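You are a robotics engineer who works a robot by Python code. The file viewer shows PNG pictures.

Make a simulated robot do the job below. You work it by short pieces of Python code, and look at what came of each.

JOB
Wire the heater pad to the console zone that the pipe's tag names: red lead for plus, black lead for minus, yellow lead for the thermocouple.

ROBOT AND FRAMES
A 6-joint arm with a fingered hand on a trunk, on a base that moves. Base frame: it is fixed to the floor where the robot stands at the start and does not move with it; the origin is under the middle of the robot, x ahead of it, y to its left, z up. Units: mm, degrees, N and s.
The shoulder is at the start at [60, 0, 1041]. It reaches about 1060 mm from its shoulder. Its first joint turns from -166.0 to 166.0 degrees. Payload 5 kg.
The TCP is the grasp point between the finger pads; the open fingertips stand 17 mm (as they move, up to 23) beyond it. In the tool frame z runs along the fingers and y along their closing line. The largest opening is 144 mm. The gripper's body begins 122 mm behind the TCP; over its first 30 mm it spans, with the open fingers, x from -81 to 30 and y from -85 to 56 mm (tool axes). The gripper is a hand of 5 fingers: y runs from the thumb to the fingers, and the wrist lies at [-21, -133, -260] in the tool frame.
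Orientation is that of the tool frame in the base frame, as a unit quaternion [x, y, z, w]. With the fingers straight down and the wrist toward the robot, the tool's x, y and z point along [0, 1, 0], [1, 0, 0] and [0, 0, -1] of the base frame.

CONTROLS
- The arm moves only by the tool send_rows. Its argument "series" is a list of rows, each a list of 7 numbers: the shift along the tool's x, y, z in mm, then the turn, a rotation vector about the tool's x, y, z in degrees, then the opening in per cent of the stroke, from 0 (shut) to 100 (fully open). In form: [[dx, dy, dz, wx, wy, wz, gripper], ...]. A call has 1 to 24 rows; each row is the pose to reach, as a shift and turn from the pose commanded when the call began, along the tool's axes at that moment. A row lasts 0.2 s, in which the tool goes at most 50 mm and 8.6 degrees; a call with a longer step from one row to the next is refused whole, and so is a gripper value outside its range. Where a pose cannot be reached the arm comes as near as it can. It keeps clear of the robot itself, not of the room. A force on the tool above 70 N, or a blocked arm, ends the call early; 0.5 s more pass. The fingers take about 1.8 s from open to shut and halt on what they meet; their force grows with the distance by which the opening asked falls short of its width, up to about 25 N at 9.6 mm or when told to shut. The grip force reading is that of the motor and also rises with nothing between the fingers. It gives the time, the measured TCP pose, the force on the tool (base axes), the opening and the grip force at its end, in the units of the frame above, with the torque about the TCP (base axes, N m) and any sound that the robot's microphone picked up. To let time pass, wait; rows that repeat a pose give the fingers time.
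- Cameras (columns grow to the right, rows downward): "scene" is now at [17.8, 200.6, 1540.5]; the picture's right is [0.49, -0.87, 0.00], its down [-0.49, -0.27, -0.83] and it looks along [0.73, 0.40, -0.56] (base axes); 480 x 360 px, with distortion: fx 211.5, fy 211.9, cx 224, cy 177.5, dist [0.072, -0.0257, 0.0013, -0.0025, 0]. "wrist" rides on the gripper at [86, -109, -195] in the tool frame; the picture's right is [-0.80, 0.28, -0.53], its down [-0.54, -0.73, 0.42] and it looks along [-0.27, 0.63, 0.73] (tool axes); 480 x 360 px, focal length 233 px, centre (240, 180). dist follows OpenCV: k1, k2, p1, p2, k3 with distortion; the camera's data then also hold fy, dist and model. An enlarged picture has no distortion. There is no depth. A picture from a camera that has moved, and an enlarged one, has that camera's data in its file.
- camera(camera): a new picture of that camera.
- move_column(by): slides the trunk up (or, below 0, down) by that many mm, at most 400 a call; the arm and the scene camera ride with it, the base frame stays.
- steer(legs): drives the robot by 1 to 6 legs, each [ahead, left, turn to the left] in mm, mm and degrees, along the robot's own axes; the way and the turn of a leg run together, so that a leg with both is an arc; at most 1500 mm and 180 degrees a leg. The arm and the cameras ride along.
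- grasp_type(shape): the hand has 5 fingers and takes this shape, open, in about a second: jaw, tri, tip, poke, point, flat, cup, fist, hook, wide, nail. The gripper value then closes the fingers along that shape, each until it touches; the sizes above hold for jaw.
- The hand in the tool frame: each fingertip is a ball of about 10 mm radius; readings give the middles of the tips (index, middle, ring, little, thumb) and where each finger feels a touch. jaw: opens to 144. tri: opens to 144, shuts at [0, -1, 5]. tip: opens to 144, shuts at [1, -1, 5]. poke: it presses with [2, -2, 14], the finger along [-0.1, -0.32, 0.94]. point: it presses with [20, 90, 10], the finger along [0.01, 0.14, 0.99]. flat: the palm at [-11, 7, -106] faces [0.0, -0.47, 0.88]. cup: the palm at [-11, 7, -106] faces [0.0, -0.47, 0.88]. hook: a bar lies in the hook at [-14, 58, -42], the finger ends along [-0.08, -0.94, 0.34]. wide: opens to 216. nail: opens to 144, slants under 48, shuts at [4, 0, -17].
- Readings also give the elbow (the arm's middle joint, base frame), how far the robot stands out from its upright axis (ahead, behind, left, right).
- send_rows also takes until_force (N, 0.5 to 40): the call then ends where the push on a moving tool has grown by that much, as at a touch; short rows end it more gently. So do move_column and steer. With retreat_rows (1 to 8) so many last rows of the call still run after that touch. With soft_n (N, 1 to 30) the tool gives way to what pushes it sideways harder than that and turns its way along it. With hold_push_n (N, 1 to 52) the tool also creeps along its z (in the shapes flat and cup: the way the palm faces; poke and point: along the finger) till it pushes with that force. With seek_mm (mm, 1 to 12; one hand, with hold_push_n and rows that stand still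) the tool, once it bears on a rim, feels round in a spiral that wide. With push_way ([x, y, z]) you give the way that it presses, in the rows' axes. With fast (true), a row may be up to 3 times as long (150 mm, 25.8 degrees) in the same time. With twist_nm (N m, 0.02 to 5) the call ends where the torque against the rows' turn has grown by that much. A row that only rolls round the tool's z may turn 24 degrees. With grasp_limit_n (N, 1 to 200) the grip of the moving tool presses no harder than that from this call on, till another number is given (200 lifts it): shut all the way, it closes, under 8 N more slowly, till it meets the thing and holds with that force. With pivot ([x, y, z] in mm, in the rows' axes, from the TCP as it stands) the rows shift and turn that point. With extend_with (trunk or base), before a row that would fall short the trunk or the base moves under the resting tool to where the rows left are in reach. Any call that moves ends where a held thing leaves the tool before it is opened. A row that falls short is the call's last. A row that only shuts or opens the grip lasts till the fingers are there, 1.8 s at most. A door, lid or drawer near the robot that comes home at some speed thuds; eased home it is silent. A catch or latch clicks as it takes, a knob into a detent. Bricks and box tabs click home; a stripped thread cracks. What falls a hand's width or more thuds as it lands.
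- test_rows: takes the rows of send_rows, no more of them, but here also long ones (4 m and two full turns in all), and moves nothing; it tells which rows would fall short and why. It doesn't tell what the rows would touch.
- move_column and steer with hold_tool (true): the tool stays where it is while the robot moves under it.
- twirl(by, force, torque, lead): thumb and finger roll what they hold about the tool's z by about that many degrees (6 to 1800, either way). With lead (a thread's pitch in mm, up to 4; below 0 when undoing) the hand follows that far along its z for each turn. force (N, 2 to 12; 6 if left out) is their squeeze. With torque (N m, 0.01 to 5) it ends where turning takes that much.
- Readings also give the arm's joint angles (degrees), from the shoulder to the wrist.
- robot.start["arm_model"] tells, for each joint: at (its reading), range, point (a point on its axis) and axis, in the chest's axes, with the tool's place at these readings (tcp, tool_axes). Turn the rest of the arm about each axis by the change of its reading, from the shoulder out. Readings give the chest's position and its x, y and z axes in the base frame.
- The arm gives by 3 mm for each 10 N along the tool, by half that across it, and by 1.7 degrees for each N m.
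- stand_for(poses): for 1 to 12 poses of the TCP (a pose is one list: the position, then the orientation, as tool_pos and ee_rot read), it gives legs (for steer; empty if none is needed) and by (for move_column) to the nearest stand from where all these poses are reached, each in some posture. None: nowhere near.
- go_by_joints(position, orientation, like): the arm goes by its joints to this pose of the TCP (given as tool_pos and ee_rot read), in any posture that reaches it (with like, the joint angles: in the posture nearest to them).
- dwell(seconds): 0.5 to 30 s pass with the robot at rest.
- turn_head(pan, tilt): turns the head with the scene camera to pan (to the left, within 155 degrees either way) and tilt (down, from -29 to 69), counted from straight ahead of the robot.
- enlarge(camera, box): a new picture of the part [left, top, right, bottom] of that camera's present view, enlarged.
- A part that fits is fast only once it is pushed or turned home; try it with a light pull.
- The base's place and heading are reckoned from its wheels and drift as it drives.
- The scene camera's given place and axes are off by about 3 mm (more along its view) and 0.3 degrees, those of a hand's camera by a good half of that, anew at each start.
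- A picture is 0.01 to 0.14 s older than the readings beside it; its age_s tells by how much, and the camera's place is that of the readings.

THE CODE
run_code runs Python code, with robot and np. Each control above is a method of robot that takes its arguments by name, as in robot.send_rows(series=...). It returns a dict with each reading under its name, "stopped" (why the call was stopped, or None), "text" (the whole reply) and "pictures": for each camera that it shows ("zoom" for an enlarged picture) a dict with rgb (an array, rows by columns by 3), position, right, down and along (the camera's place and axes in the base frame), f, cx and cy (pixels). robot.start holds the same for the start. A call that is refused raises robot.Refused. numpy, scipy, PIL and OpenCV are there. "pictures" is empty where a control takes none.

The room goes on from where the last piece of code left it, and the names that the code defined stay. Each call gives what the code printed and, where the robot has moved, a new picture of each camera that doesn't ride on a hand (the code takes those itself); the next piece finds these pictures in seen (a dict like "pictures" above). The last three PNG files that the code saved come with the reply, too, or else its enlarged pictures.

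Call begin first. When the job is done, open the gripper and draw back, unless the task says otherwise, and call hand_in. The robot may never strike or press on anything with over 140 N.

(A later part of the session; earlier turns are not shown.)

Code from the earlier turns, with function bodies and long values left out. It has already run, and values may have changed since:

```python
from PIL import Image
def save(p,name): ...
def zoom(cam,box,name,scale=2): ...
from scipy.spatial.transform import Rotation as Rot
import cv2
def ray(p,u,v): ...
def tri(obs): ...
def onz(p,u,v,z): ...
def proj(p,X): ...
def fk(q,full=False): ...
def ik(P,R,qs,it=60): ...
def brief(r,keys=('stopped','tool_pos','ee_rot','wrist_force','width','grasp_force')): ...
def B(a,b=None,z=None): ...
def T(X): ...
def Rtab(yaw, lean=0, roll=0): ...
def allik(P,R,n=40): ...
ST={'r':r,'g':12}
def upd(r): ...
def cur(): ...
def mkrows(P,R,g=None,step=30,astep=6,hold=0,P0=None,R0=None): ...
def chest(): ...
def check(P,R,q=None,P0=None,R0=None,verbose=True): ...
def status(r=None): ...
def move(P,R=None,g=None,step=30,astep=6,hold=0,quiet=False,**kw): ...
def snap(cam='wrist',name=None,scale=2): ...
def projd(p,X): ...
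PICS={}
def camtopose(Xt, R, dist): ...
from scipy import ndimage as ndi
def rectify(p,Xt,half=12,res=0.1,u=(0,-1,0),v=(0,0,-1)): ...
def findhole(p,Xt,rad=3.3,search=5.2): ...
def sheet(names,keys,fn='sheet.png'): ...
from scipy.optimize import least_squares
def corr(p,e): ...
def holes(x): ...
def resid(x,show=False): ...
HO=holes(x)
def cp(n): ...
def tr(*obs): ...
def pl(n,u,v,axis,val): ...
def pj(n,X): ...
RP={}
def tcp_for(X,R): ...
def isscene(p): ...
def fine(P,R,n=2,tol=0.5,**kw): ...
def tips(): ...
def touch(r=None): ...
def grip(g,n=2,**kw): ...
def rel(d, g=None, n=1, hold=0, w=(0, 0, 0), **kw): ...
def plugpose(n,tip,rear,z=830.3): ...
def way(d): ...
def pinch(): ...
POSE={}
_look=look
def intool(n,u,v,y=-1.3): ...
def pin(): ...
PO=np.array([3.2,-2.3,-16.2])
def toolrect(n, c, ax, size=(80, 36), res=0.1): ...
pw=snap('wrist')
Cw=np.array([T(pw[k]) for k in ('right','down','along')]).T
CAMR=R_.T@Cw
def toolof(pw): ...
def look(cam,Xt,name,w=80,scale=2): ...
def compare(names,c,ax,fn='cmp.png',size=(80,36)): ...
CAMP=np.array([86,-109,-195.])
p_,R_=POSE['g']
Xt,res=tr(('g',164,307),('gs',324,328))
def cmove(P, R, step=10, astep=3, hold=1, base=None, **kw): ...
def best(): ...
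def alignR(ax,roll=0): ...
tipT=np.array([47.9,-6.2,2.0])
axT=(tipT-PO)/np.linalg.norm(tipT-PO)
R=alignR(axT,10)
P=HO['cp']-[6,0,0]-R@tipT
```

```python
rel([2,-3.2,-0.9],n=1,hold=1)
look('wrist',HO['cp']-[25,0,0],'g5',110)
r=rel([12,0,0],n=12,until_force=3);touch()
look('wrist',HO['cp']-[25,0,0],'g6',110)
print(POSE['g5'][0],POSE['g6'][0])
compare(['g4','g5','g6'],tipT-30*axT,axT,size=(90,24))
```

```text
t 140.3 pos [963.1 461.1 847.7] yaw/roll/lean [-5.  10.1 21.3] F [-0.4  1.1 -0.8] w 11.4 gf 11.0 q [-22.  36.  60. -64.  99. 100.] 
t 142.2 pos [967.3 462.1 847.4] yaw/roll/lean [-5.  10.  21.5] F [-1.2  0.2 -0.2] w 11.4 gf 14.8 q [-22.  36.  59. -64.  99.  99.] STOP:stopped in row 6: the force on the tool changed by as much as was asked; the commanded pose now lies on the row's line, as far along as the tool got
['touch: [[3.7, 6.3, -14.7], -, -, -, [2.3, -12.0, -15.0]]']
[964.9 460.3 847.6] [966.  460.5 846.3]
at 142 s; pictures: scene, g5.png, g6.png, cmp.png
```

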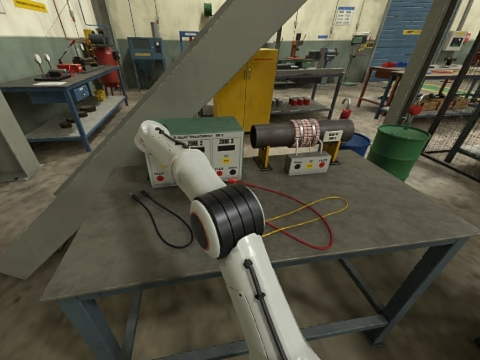

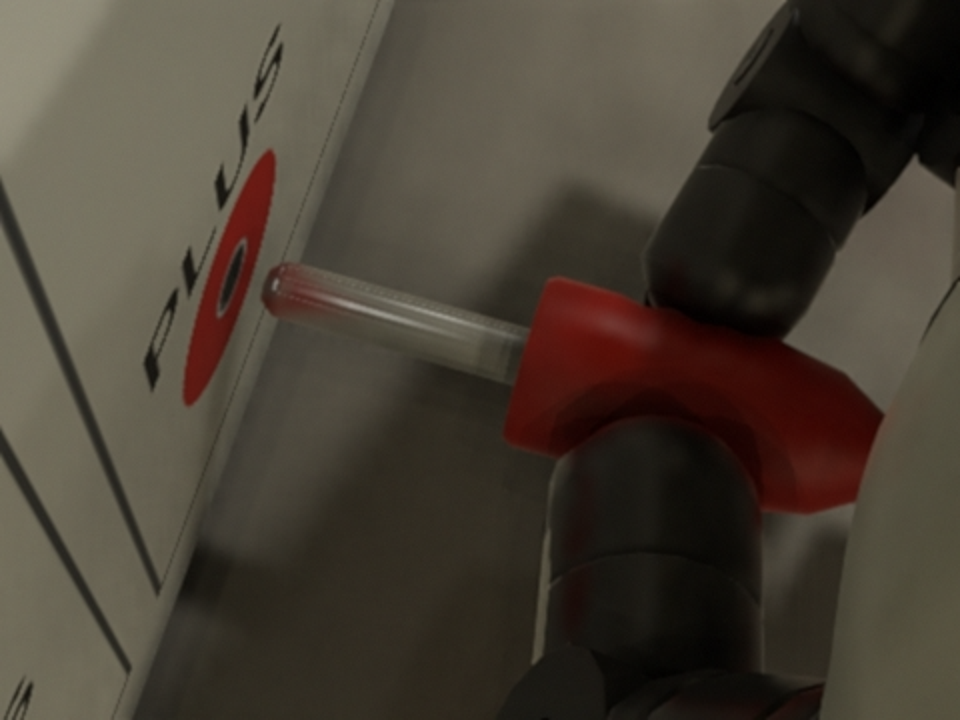

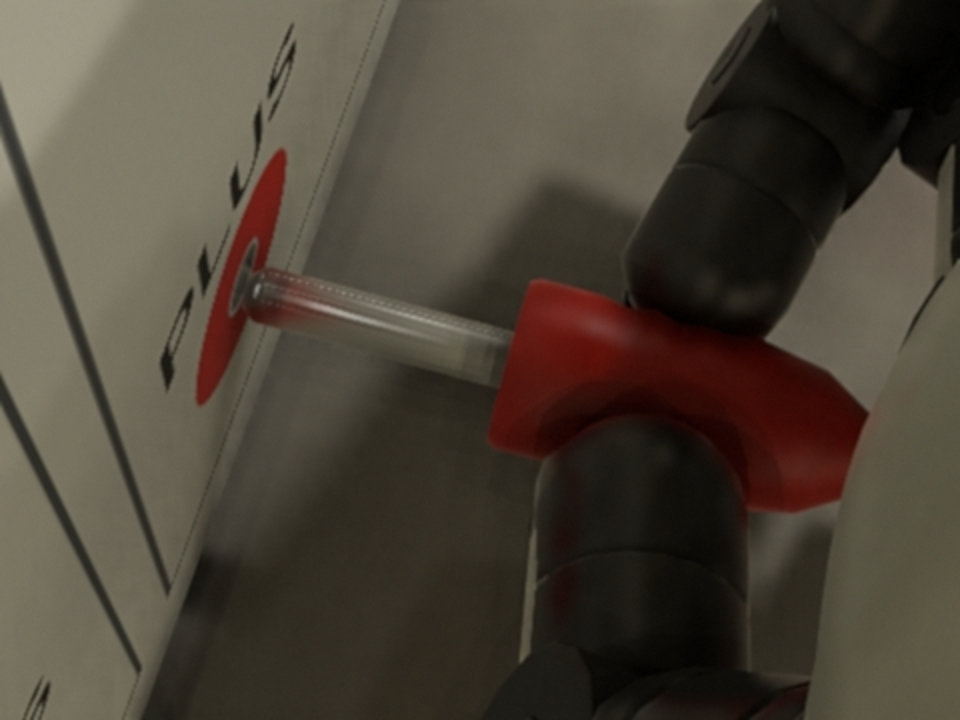

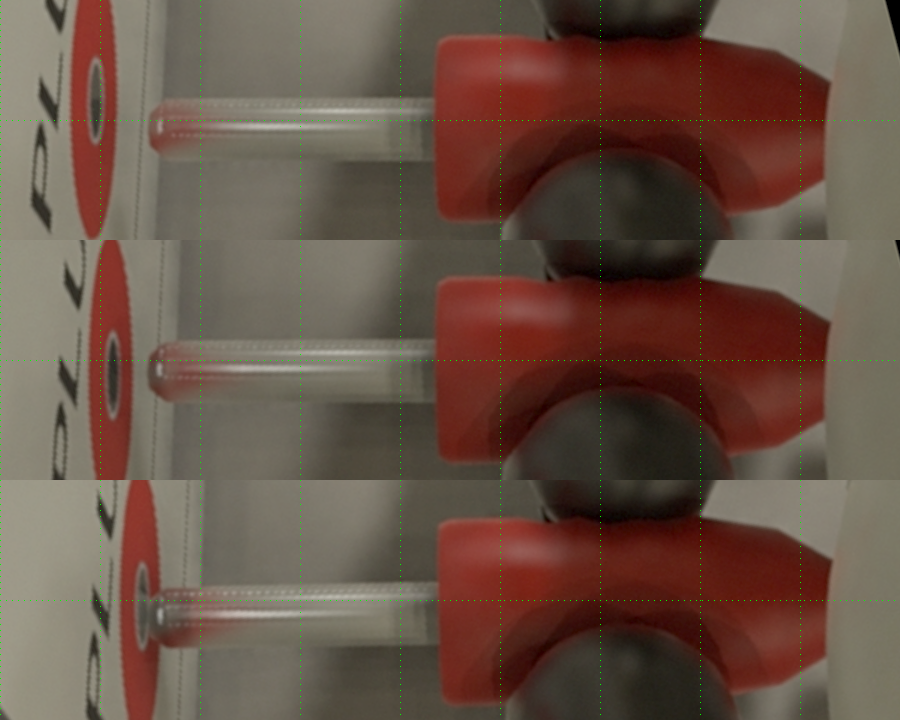

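```python
def camT(n):
    q=cp(n);return T(q['position']),np.array([T(q[k]) for k in ('right','down','along')]),q
def projT(cam,X):
    o,C,q=cam;d=(X-o)@C.T;return np.stack([q['cx']+q['f']*d[...,0]/d[...,2],q['cy']+q['f']*d[...,1]/d[...,2]],-1)
ANG=np.linspace(0,2*np.pi,72,endpoint=False)
def axis_of(pose):
    yw,pt=np.radians(pose[3:5]);return np.array([np.cos(pt)*np.cos(yw),np.cos(pt)*np.sin(yw),np.sin(pt)])
def hull(cam,pose,circ):
    e=axis_of(pose);u=np.cross(e,[0,0,1.]);u/=np.linalg.norm(u);v=np.cross(e,u)
    P=np.vstack([pose[:3]-s*e+r*(np.outer(np.cos(ANG),u)+np.outer(np.sin(ANG),v)) for s,r in circ]);S=np.repeat([s for s,r in circ],len(ANG))
    uv=projT(cam,P);i=cv2.convexHull(uv.astype('f4'),returnPoints=False)[:,0]
    uv=uv[i];S=S[i]
    a=np.sum(uv[:,0]*np.roll(uv[:,1],-1)-uv[:,1]*np.roll(uv[:,0],-1))
    if a<0: uv=uv[::-1];S=S[::-1]
    d=np.roll(uv,-1,0)-uv;l=np.linalg.norm(d,axis=1);nrm=np.stack([d[:,1],-d[:,0]],1)/np.maximum(l,1e-9)[:,None]
    return uv,S,d,l,nrm
def parts(sh):
    r0,c1,rp,Lp,Rf,c2,Rb=sh
    return [([(0,r0),(c1,rp),(Lp,rp)],Lp-6),([(Lp,Rf),(Lp+c2,Rb),(Lp+7,Rb)],Lp+4.5)]
def edges(n,cam,pose,sh,w=3.5,red=True):
    img=PICS[n]['rgb'].astype('f4');out=[]
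    for k,(circ,smax) in enumerate(parts(sh)):
        uv,S,d,l,nrm=hull(cam,pose,circ);cum=np.r_[0,np.cumsum(l)];ts=np.arange(0,cum[-1],1.0)
        j=np.searchsorted(cum,ts,'right')-1;f=(ts-cum[j])/l[j];pts=uv[j]+d[j]*f[:,None];s=S[j]+(np.roll(S,-1)[j]-S[j])*f
        m=s<smax;pts=pts[m];nn=nrm[j][m];g=np.arange(-w-1,w+1.01,0.125)
        Q=pts[:,None]+nn[:,None]*g[None,:,None]-0.5
        pr=np.stack([ndi.map_coordinates(img[...,c],[Q[...,1],Q[...,0]],order=3,mode='nearest') for c in range(3)],-1)
        if k==1 and red: gr=-(ndi.gaussian_filter1d(pr[...,0]-pr[...,1],4,axis=1,order=1))*8
        else: gr=np.linalg.norm(ndi.gaussian_filter1d(pr,4,axis=1,order=1),axis=2)*8
        sc=gr*np.exp(-(g/w)**2*0.7);sc[:,:8]=0;sc[:,-8:]=0;i=sc.argmax(1);mag=gr[np.arange(len(i)),i]
        ok=mag>4;out.append((pts+nn*g[i][:,None])[ok])
    return out
def sdist(cam,pose,sh,E):
    res=[]
    for (circ,_),pts in zip(parts(sh),E):
        uv,S,d,l,nrm=hull(cam,pose,circ);m=l>1e-4
        res.append(((pts[:,None]-uv[None,m])*nrm[None,m]).sum(-1).max(1))
    return np.concatenate(res)
def overlay(n,cam,pose,sh,E=None,k=4,half=(130,60)):
    im=cv2.resize(PICS[n]['rgb'],None,fx=k,fy=k,interpolation=cv2.INTER_CUBIC)
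    for circ,_ in parts(sh):
        cv2.polylines(im,[(hull(cam,pose,circ)[0]*k*16-8).round().astype('i4')],True,(0,255,0),1,cv2.LINE_AA,4)
    c=(projT(cam,pose[:3]-20*axis_of(pose))*k).astype(int);im=np.pad(im,((600,600),(600,600),(0,0)))
    return im[c[1]+600-half[1]*k:c[1]+600+half[1]*k,c[0]+600-half[0]*k:c[0]+600+half[0]*k]
sh=np.array([1.7,1.8,3.1,29.5,8.8,0.6,9.4])
items=[('r2',0),('r3',0),('r2',1),('r3',1)]
poses=np.array([[*RP['r1tip'],53.8,0],[*RP['r2tip'],54.1,0]])
cams={n:camT(n) for n in ('r2','r3')};off=np.zeros(3)
for it in range(4):
    def cam_(n,off): o,C,q=cams[n];return (o+(off if n=='r3' else 0),C,q)
    Es=[edges(n,cam_(n,off),poses[i],sh,w=6 if it<2 else 2.5) for n,i in items]
    def f(x): return np.r_[np.concatenate([sdist(cam_(n,x[17:20]),x[7+5*i:12+5*i],x[:7],E) for (n,i),E in zip(items,Es)]),x[17:20]*0.3]
    s=least_squares(f,np.r_[sh,poses.ravel(),off],loss='soft_l1',f_scale=0.3,diff_step=None,x_scale=1.0,max_nfev=40);sh=s.x[:7];poses=s.x[7:17].reshape(2,5);off=s.x[17:20]
np.set_printoptions(precision=2);print(sh,poses,off,np.std(s.fun))
Image.fromarray(np.vstack([overlay(n,cam_(n,off),poses[i],sh,k=3,half=(150,100)) for n,i in items[2:]])).save('ov.png')
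```

```text
[ 2.1   2.    3.16 28.91  8.76  1.22  9.38] [[984.59 336.9  831.94  54.86   0.65]
 [952.22 359.77 831.92  54.85   0.59]] [-0.52  0.33 -0.66] 0.32222218487072574
at 142 s; pictures: ov.png
```

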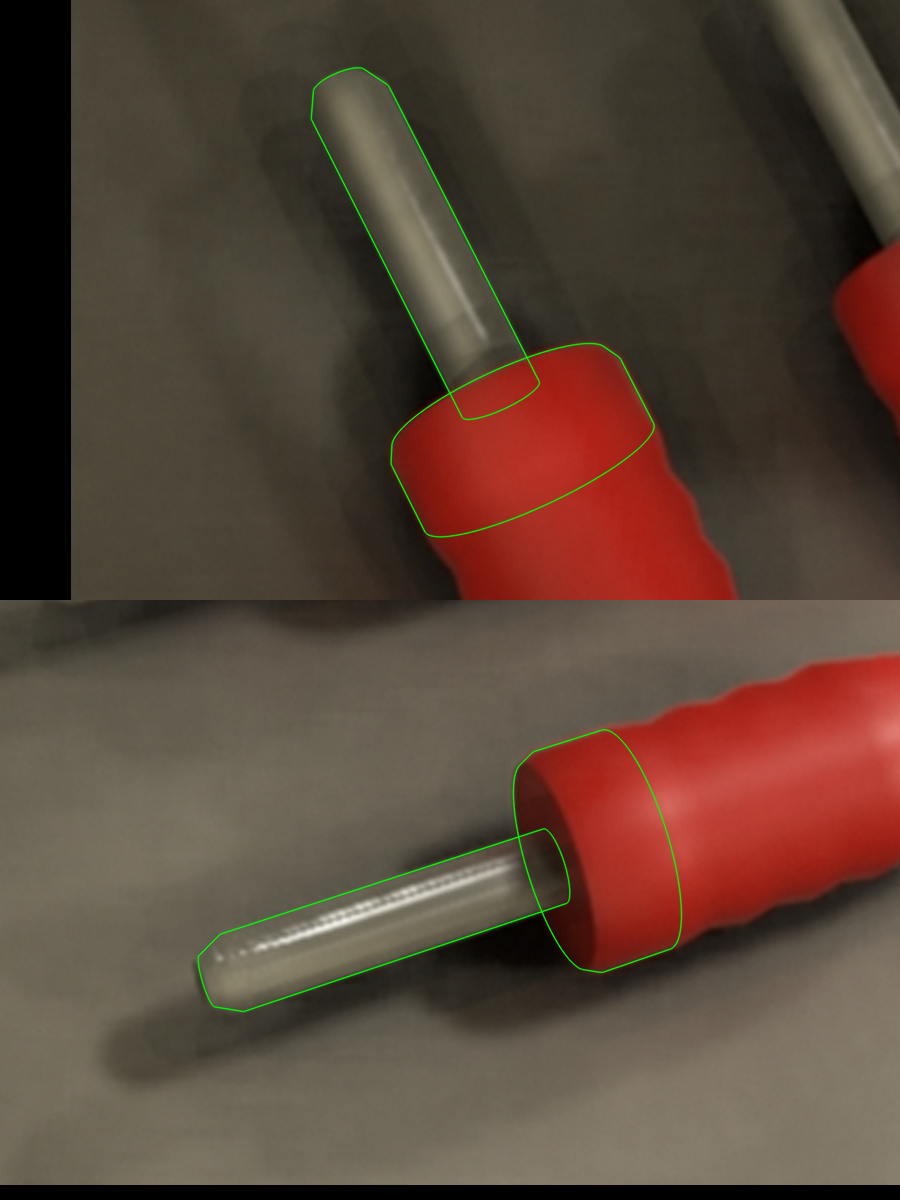

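```python
SH=sh.copy()
def fitplug(n,tip_tool,po=None,red=True,sig=0.5,verbose=True):
    po=PO if po is None else po
    p,R=POSE[n];cam=camT(n);tp=p+R@tip_tool;pc=p+R@po;e=(tp-pc)/np.linalg.norm(tp-pc)
    pose=np.r_[tp,np.degrees(np.arctan2(e[1],e[0])),np.degrees(np.arcsin(e[2]))]
    rayd=(pc-cam[0])/np.linalg.norm(pc-cam[0])
    for it,w in enumerate([9,7,5,3,2.5]):
        E=edges(n,cam,pose,SH,w=w,red=red)
        def f(x):
            e=axis_of(x);d=pc-x[:3];d=d-e*(d@e)
            return np.r_[sdist(cam,x,SH,E),(d@rayd)/sig*3]
        s=least_squares(f,pose,loss='soft_l1',f_scale=0.4);pose=s.x
    e=axis_of(pose);d=pc-pose[:3]
    tt=R.T@(pose[:3]-p);at=R.T@e
    if verbose:print(n,'tip',pose[:3],'yaw,pitch',pose[3:],'| tool tip',tt,'yaw %.1f pitch %.1f'%(np.degrees(np.arcsin(at[1])),np.degrees(np.arctan2(at[2],at[0]))),'len %.1f off'%(-d@e),R.T@(d-e*(d@e)),'rms %.2f'%np.std(s.fun),[len(x) for x in E])
    return pose,tt,at,overlay(n,cam,pose,SH,k=3,half=(150,55))
PO=np.array([3.3,-2.3,-15.5])
ovs=[]
for n in ('g','g3','g4','g5','g6'):
    t0=intool(n,*{'g':(164,307),'g3':(360,305),'g4':(272,328),'g5':(263,286),'g6':(247,293)}[n],-5)
    o=fitplug(n,t0);ovs.append(o[3])
Image.fromarray(np.vstack([ovs[0],ovs[2],ovs[4]])).save('ov.png')
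```

```text
g tip [968.67 508.69 858.55] yaw,pitch [57.2   2.39] | tool tip [46.36 -5.89  5.1 ] yaw -4.0 pitch 25.6 len 47.9 off [0.02 0.25 0.  ] rms 0.19 [233, 126]
g3 tip [992.65 461.74 863.35] yaw,pitch [1.64 2.45] | tool tip [46.69 -4.43  5.41] yaw -1.9 pitch 25.2 len 48.2 off [ 0.2   0.51 -0.38] rms 0.71 [208, 116]
g4 tip [1008.    464.42  861.73] yaw,pitch [-0.2  -1.66] | tool tip [47.16 -6.18  4.02] yaw -4.0 pitch 23.7 len 48.2 off [ 0.14  0.54 -0.24] rms 0.32 [218, 126]
g5 tip [1010.42  460.55  862.22] yaw,pitch [-0.19 -1.16] | tool tip [47.22 -6.6   3.71] yaw -4.4 pitch 23.2 len 48.1 off [ 0.17  0.59 -0.27] rms 0.30 [212, 126]
g6 tip [1011.25  461.37  860.77] yaw,pitch [ 0.5  -1.36] | tool tip [46.84 -7.19  3.85] yaw -5.2 pitch 23.6 len 47.9 off [ 0.18  0.58 -0.29] rms 0.51 [213, 126]
at 142 s; pictures: ov.png
```

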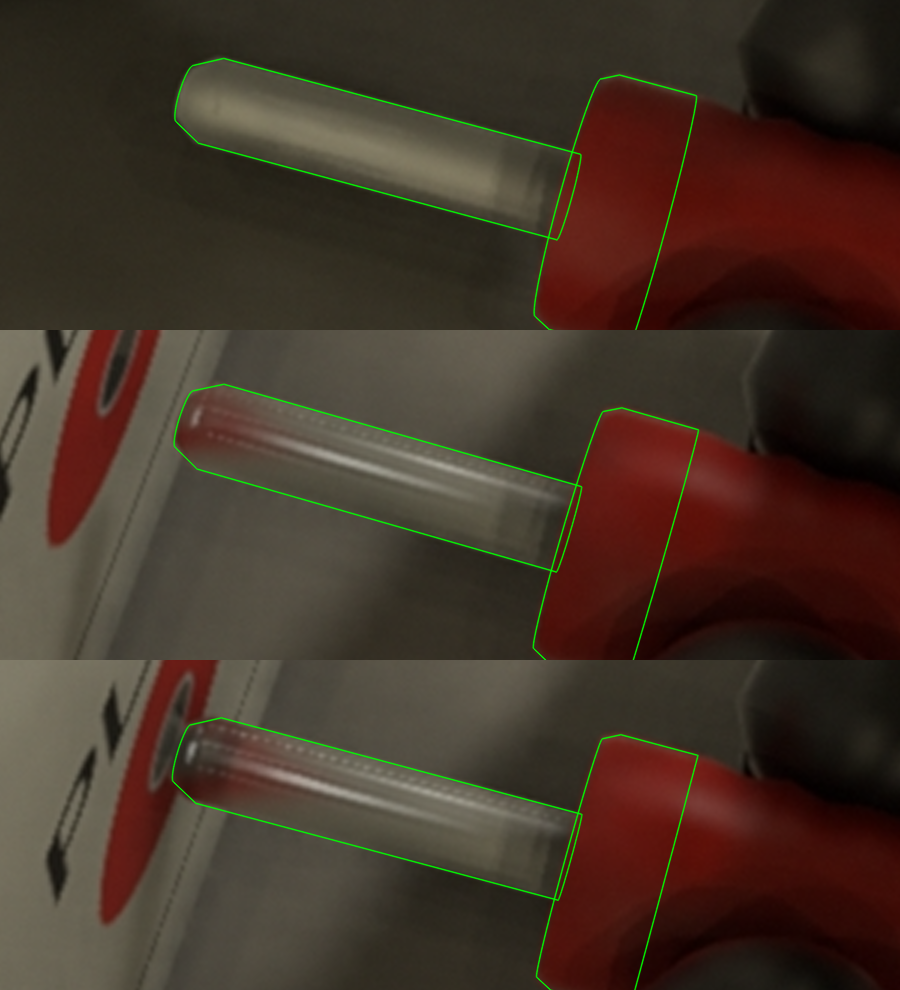

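```python
np.set_printoptions(precision=1)
rel([-3,0,0],n=1)
rel([0,0,3.2],n=1,hold=1)
look('wrist',HO['cp']-[25,0,0],'g7',110)
o=fitplug('g7',np.array([47.2,-6.6,3.7]))
r=rel([14,0,0],n=14,until_force=3);touch()
look('wrist',HO['cp']-[25,0,0],'g8',110)
print(POSE['g7'][0],POSE['g8'][0])
compare(['g7','g8'],tipT-30*axT,axT,size=(90,24))
```

```text
t 142.7 pos [965.1 460.7 849.1] yaw/roll/lean [-4.6 10.1 21.4] F [0.7 0.4 0. ] w 11.4 gf 11.1 q [-22.  36.  60. -64.  99. 100.] 
t 143.2 pos [964.8 461.4 851.9] yaw/roll/lean [-4.9 10.1 21.4] F [-0.1 -0.8 -0.3] w 11.4 gf 11.6 q [-22.  36.  59. -64. 100.  99.] 
g7 tip [1008.4  461.2  864.6] yaw,pitch [ 0.3 -0.8] | tool tip [47.  -7.3  3.5] yaw -5.0 pitch 22.9 len 47.9 off [ 0.2  0.8 -0.4] rms 0.34 [209, 125]
t 146.7 pos [977.2 462.  850. ] yaw/roll/lean [-4.9 10.1 21.4] F [-0.4 -0.3  0.9] w 10.4 gf 16.4 q [-22.  39.  55. -64. 101.  97.] STOP:stopped in row 14: the force on the tool changed by as much as was asked; the commanded pose now lies on the row's line, as far along as the tool got
['touch: [[2.9, 7.1, -14.7], -, -, -, [3.7, -10.7, -14.2]]']
[963.1 460.4 849.8] [977.4 460.7 849.7]
at 147 s; pictures: scene, g7.png, g8.png, cmp.png
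```

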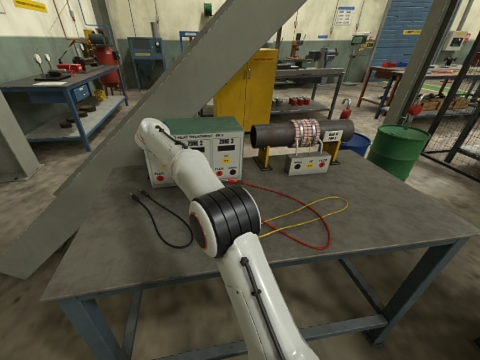

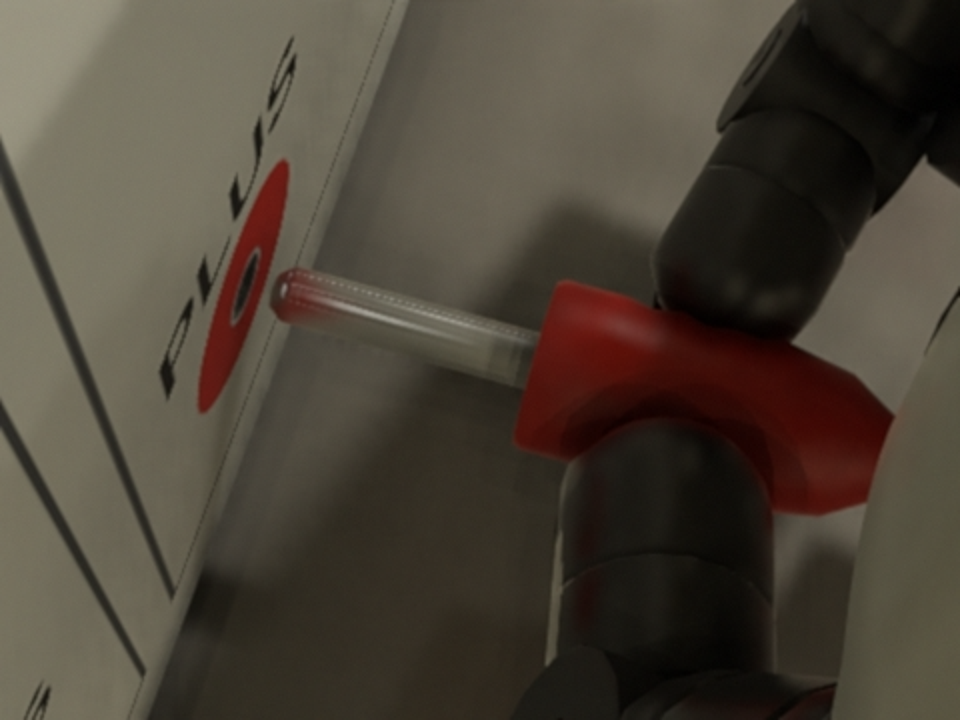

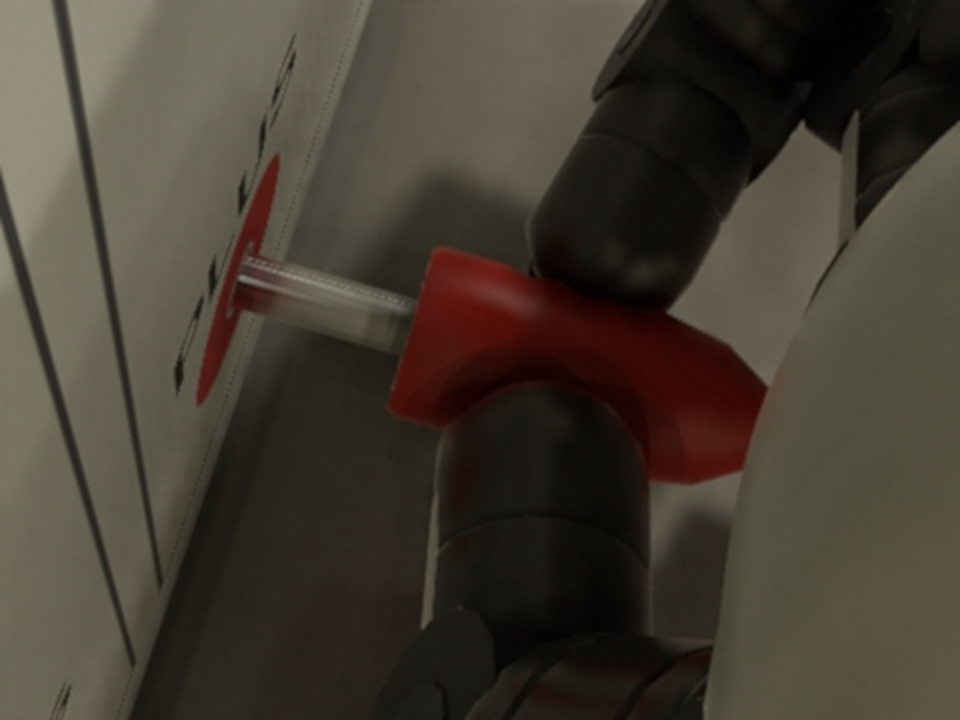

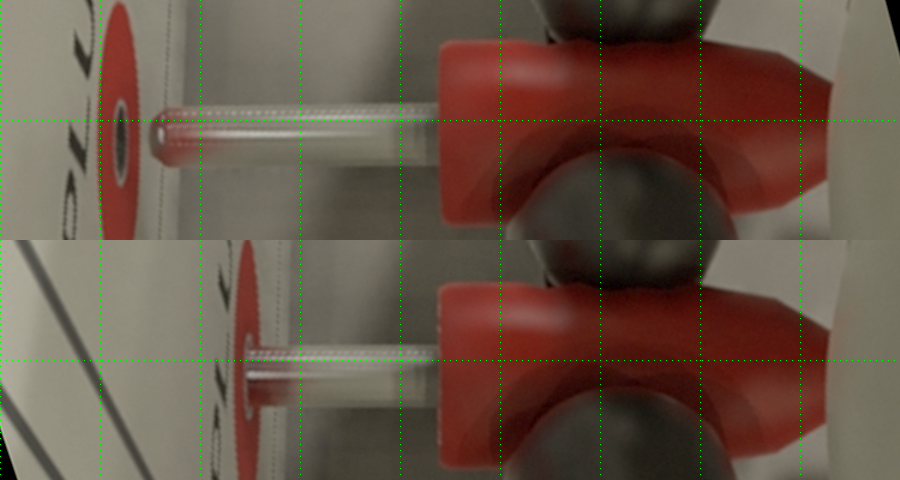

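```python
r=rel([9,0,0],w=(0,-4.5,0),n=6,until_force=8,pivot=[float(v) for v in PO]);touch()
look('wrist',HO['cp']-[15,0,0],'g8',110)
if not r['stopped']:
    r=rel([14,0,0],n=14,until_force=12);touch();print(r['text'])
    look('wrist',HO['cp']-[15,0,0],'g9',110)
```

```text
t 149.0 pos [984.9 461.3 850.2] yaw/roll/lean [-3.8 10.4 25.7] F [-4.  -0.   0.9] w 9.7 gf 25.1 q [-22.  36.  60. -64.  94. 104.] STOP:stopped in row 6: the force on the tool changed by as much as was asked; the commanded pose now lies on the row's line, as far along as the tool got
['touch: [[3.3, 7.3, -15.3], -, -, -, [5.1, -10.7, -13.9]]']
at 149 s; pictures: scene, g8.png
```

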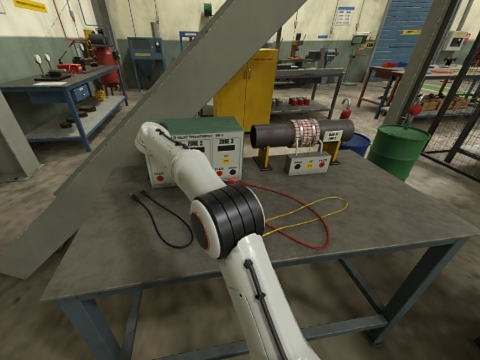

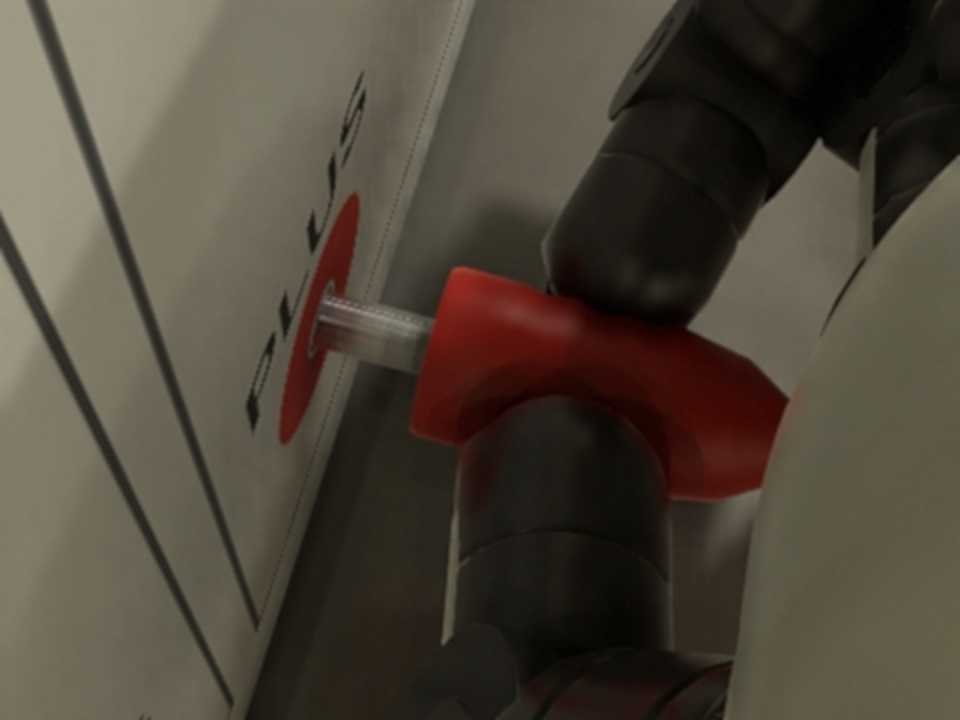

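```python
r=rel([8,0,0],n=8,until_force=14);touch()
look('wrist',HO['cp']-[15,0,0],'g8',110);print(r['text'])
```

```text
t 151.3 pos [987.9 463.2 851.1] yaw/roll/lean [-4.1 10.5 25.1] F [-6.9  0.3  0.4] w 9.7 gf 24.6 q [-22.  38.  58. -64.  96. 102.] STOP:stopped in row 8: the force on the tool changed by as much as was asked; the commanded pose now lies on the row's line, as far along as the tool got
['touch: [[2.7, 7.8, -15.3], -, -, -, [4.7, -10.5, -14.0]]']
time_s: 151.3
tool_pos: [773.9, 769.1, 851.1]
ee_rot: [0.966, 0.112, 0.202, -0.118]
wrist_force: [-6.6, -2.0, 0.4]
torque: [0.03, -0.08, 0.02]
width: 9.7
grasp_force: 24.6
shape: nail
fingertips: [[3.9, 15.1, -16.6], [-11.6, -3.5, -82.7], [-36.0, -5.9, -93.8], [-52.4, -7.5, -100.5], [3.7, -18.5, -17.6]]
touch: [[2.7, 7.8, -15.3], -, -, -, [4.7, -10.5, -14.0]]
joint angles: [-22.1, 37.6, 0.0, 57.6, -63.7, 95.7, 102.5]
elbow: [317.0, 544.1, 1100.5]
joints allow a turn about the tool's z of: [30.0, -90.0]
trunk travel left (down, up): [-250.0, 340.0]
robot x, y, heading: [77.1, 363.0, 19.7]
stands out: [809.0, 319.0, 319.0, 319.0]
chest position: [77.1, 362.3, 841.2]
chest axes: [[0.9419, 0.3359, -0.0009], [-0.3359, 0.9419, -0.001], [0.0005, 0.0013, 1.0]]
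head pan, tilt: [-10.0, 32.0]
stopped in row 8: the force on the tool changed by as much as was asked; the commanded pose now lies on the row's line, as far along as the tool got
at 151 s; pictures: scene, g8.png
```

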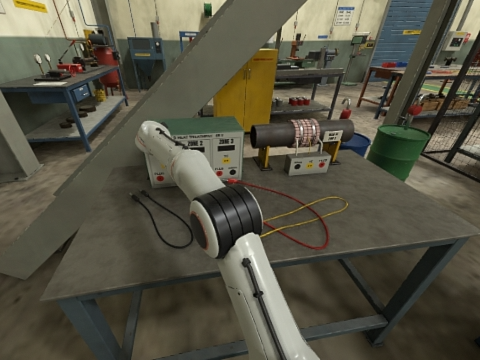

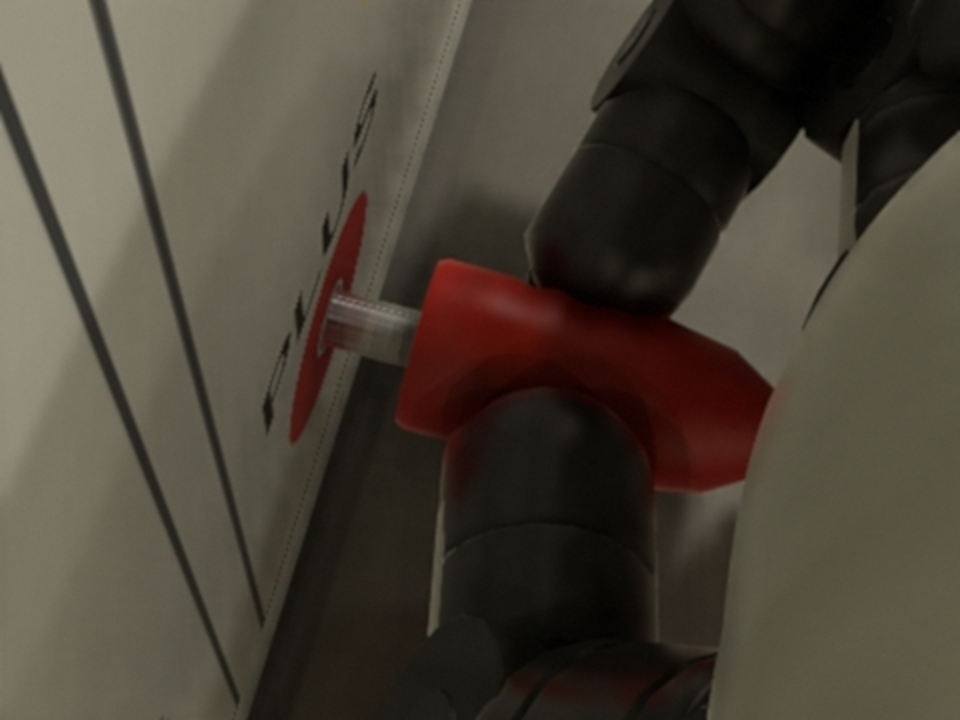

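```python
r=rel([8,0,0],n=8,hold=2,until_force=22);touch()
look('wrist',HO['cp']-[15,0,0],'g8',110)
```

```text
t 153.4 pos [993.1 462.4 852. ] yaw/roll/lean [-4.2 10.6 25.2] F [-13.4  -0.    1.2] w 9.8 gf 25.4 q [-22.  39.  56. -64.  96. 102.] 
['touch: [[2.7, 7.6, -13.3], -, -, -, [4.4, -11.7, -14.9]]']
at 153 s; pictures: scene, g8.png
```

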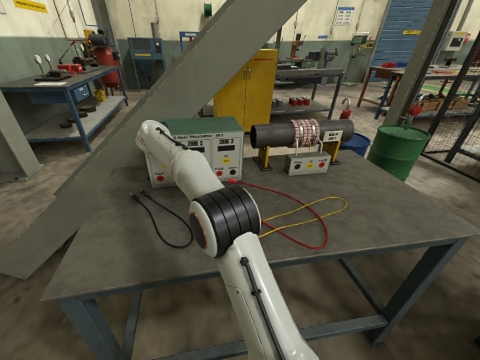

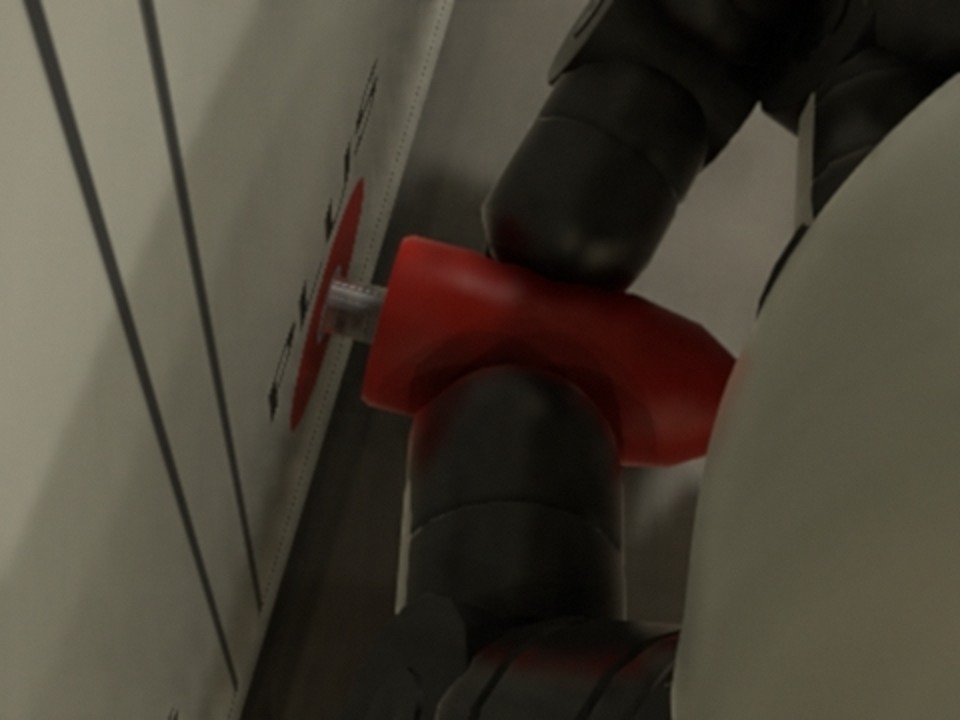

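```python
r=rel([9,0,0],n=9,hold=2,until_force=20);touch()
look('wrist',HO['cp']-[15,0,0],'g8',110);print(r['text'][-300:])
```

```text
t 155.8 pos [1000.7  461.6  852.3] yaw/roll/lean [-4.3 10.8 25.2] F [-19.    0.5   1.7] w 10.1 gf 25.2 q [-22.  41.  53. -64.  98. 100.] 
['touch: [[3.2, 7.5, -12.8], -, -, -, [2.4, -9.4, -13.7]]', 'heard: snap']
0]
trunk travel left (down, up): [-250.0, 340.0]
robot x, y, heading: [76.9, 362.9, 19.7]
stands out: [822.0, 319.0, 319.0, 319.0]
chest position: [76.4, 359.8, 841.3]
chest axes: [[0.9418, 0.3362, -0.0002], [-0.3362, 0.9418, -0.001], [-0.0002, 0.0011, 1.0]]
head pan, tilt: [-10.0, 32.0]
heard: snap
at 156 s; pictures: scene, g8.png
```

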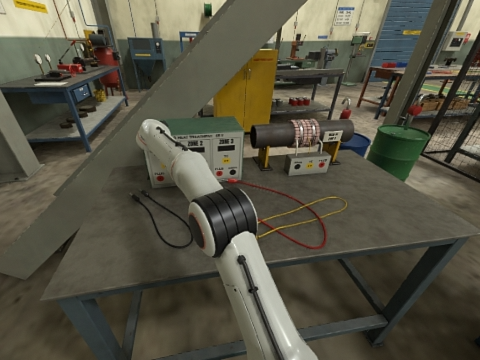

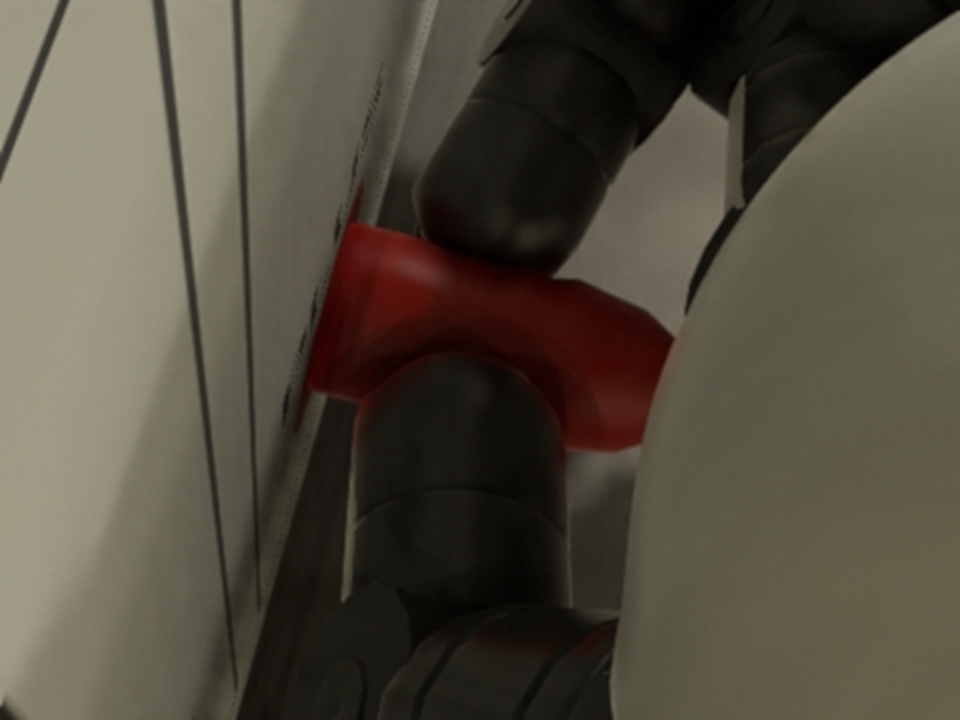

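```python
rel([-3,0,0],n=3,hold=2)
rel([-2,0,0],n=2,hold=2,until_force=4)
look('wrist',HO['cp']-[15,0,0],'g8',110)
def release(g=22):
    ST['g']=g
    for i in range(3):
        r=upd(robot.send_rows(series=[[0,0,0,0,0,0,g]]*4))
        if not r['stopped'] and r['grasp_force']<1.5:break
    status();touch()
release()
rel([-20,0,35],n=5,until_force=5)
rel([-40,0,30],n=4)
look('wrist',HO['cp']-[15,0,0],'g9',110)
snap('wrist','w.png')
```

```text
t 156.9 pos [1000.4  461.5  852.3] yaw/roll/lean [-4.3 10.6 25.2] F [-11.2   0.1   1.8] w 10.0 gf 24.8 q [-22.  40.  53. -64.  97. 101.] 
t 157.9 pos [1000.5  462.7  852.2] yaw/roll/lean [-4.2 10.5 25.3] F [-5.7  0.5  2.5] w 10.1 gf 25.7 q [-22.  40.  54. -64.  97. 101.] 
t 160.3 pos [1000.2  462.8  852.1] yaw/roll/lean [-4.3 10.4 25.2] F [-0.2  0.   0.4] w 32.3 gf 0.1 q [-22.  40.  54. -64.  97. 101.] 
[]
t 162.3 pos [980.7 461.5 885.4] yaw/roll/lean [-4.3 10.4 25.2] F [ 0.3 -0.9  0.9] w 32.3 gf 0.1 q [-22.  36.  55. -65. 100.  99.] 
t 163.6 pos [940.5 462.9 916.6] yaw/roll/lean [-4.  10.5 25.4] F [ 0.  -0.2 -1.1] w 32.3 gf 0.0 q [-24.  28.  63. -66. 101. 100.]
at 164 s; pictures: scene, g8.png, g9.png, w.png
```

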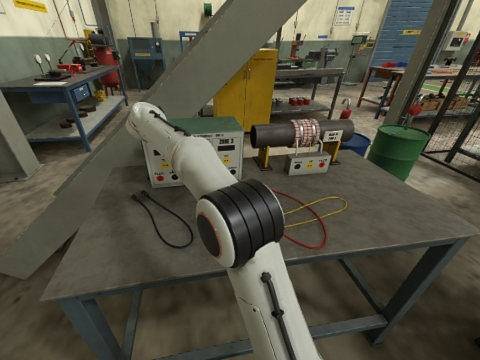

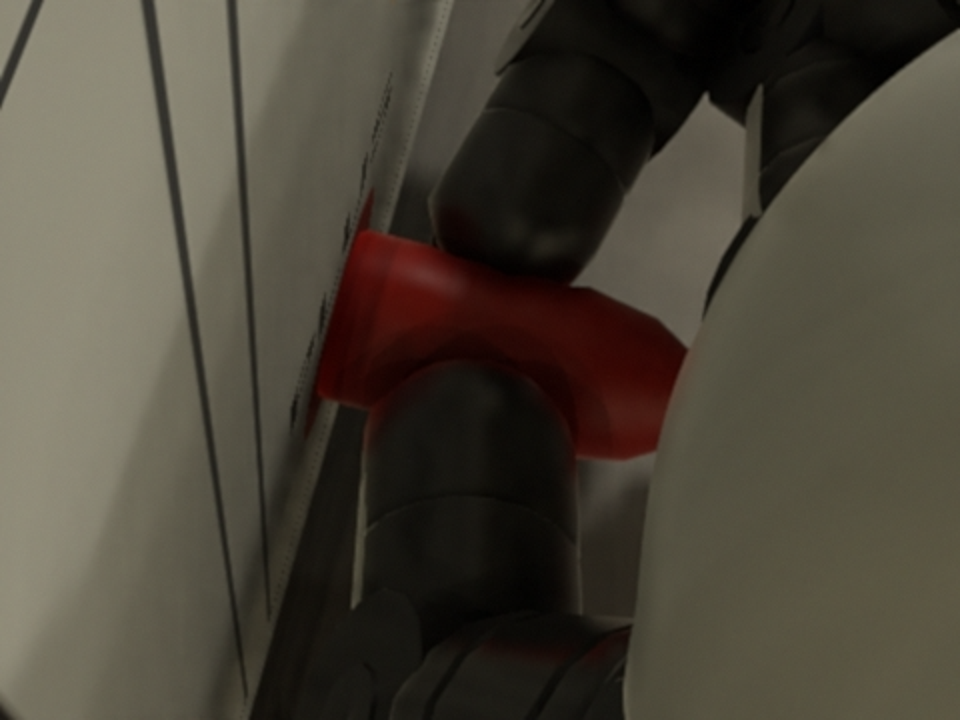

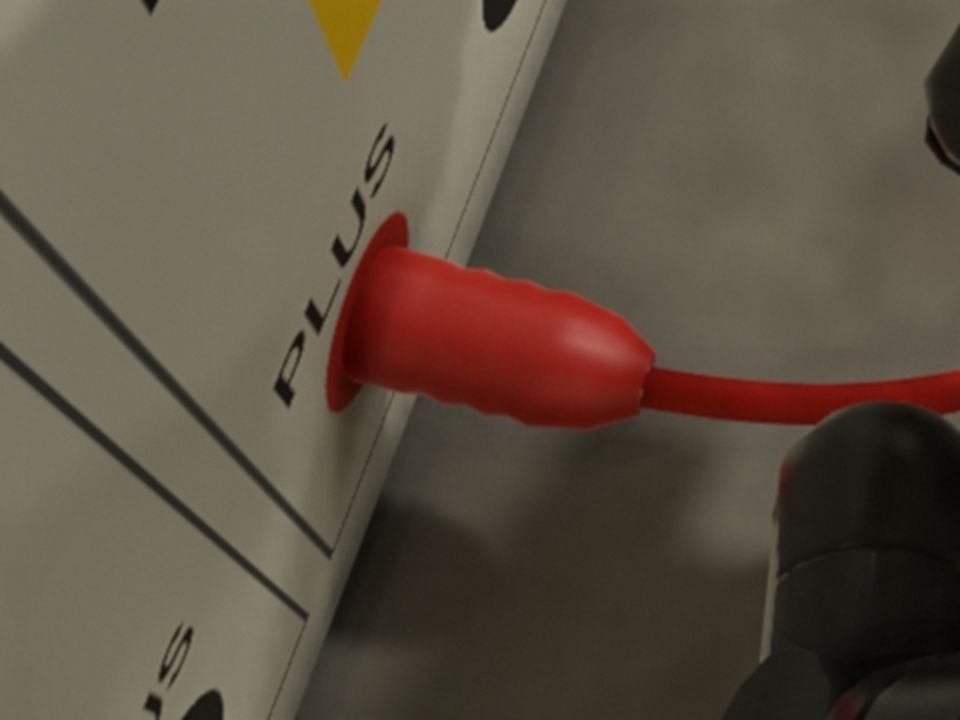

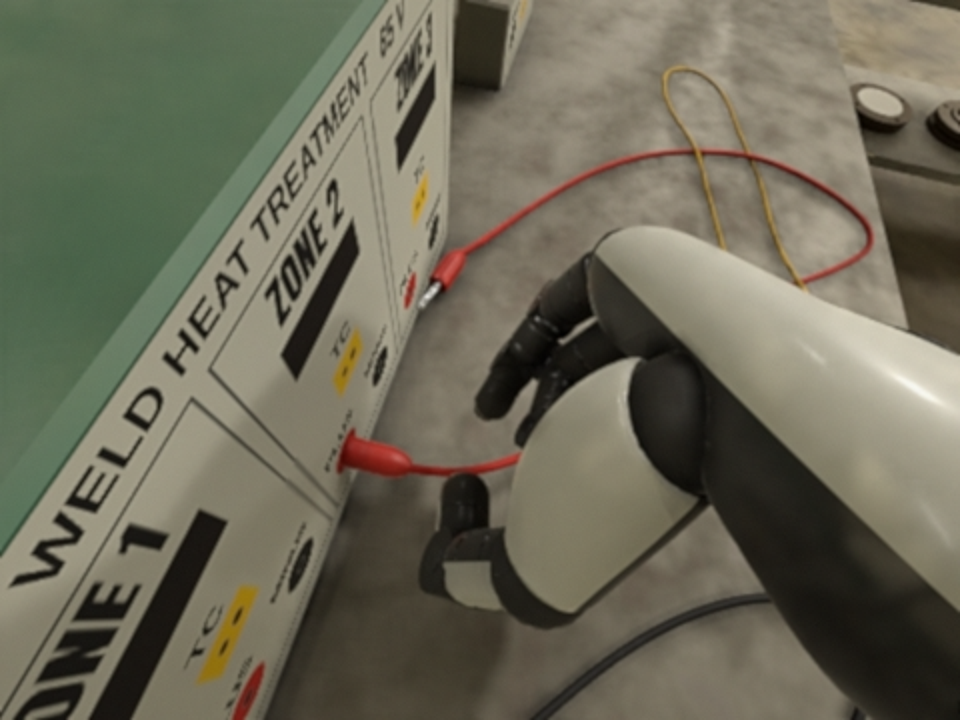

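```python
R=Rtab(40,15)
move([880,330,960],R)
look('wrist',[970,300,830],'a1',120)
move([800,0,1050],Rtab(0,20))
look('scene',[830,330,830],'a2',260)
```

```text
t 165.7 pos [878.9 329.3 960.3] yaw/roll/lean [40.2 -0.1 14.9] F [-0.5  0.7  0.3] w 32.3 gf 0.1 q [ -7.   4.  89. -46.  67.  53.] 
t 169.1 pos [ 798.6    2.1 1046.4] yaw/roll/lean [-0.1  0.2 20. ] F [ 0.3 -0.1 -0.5] w 32.6 gf 0.0 q [ 22.   5.  77. -52.  81.  55.]
at 169 s; pictures: scene, a1.png, a2.png
```

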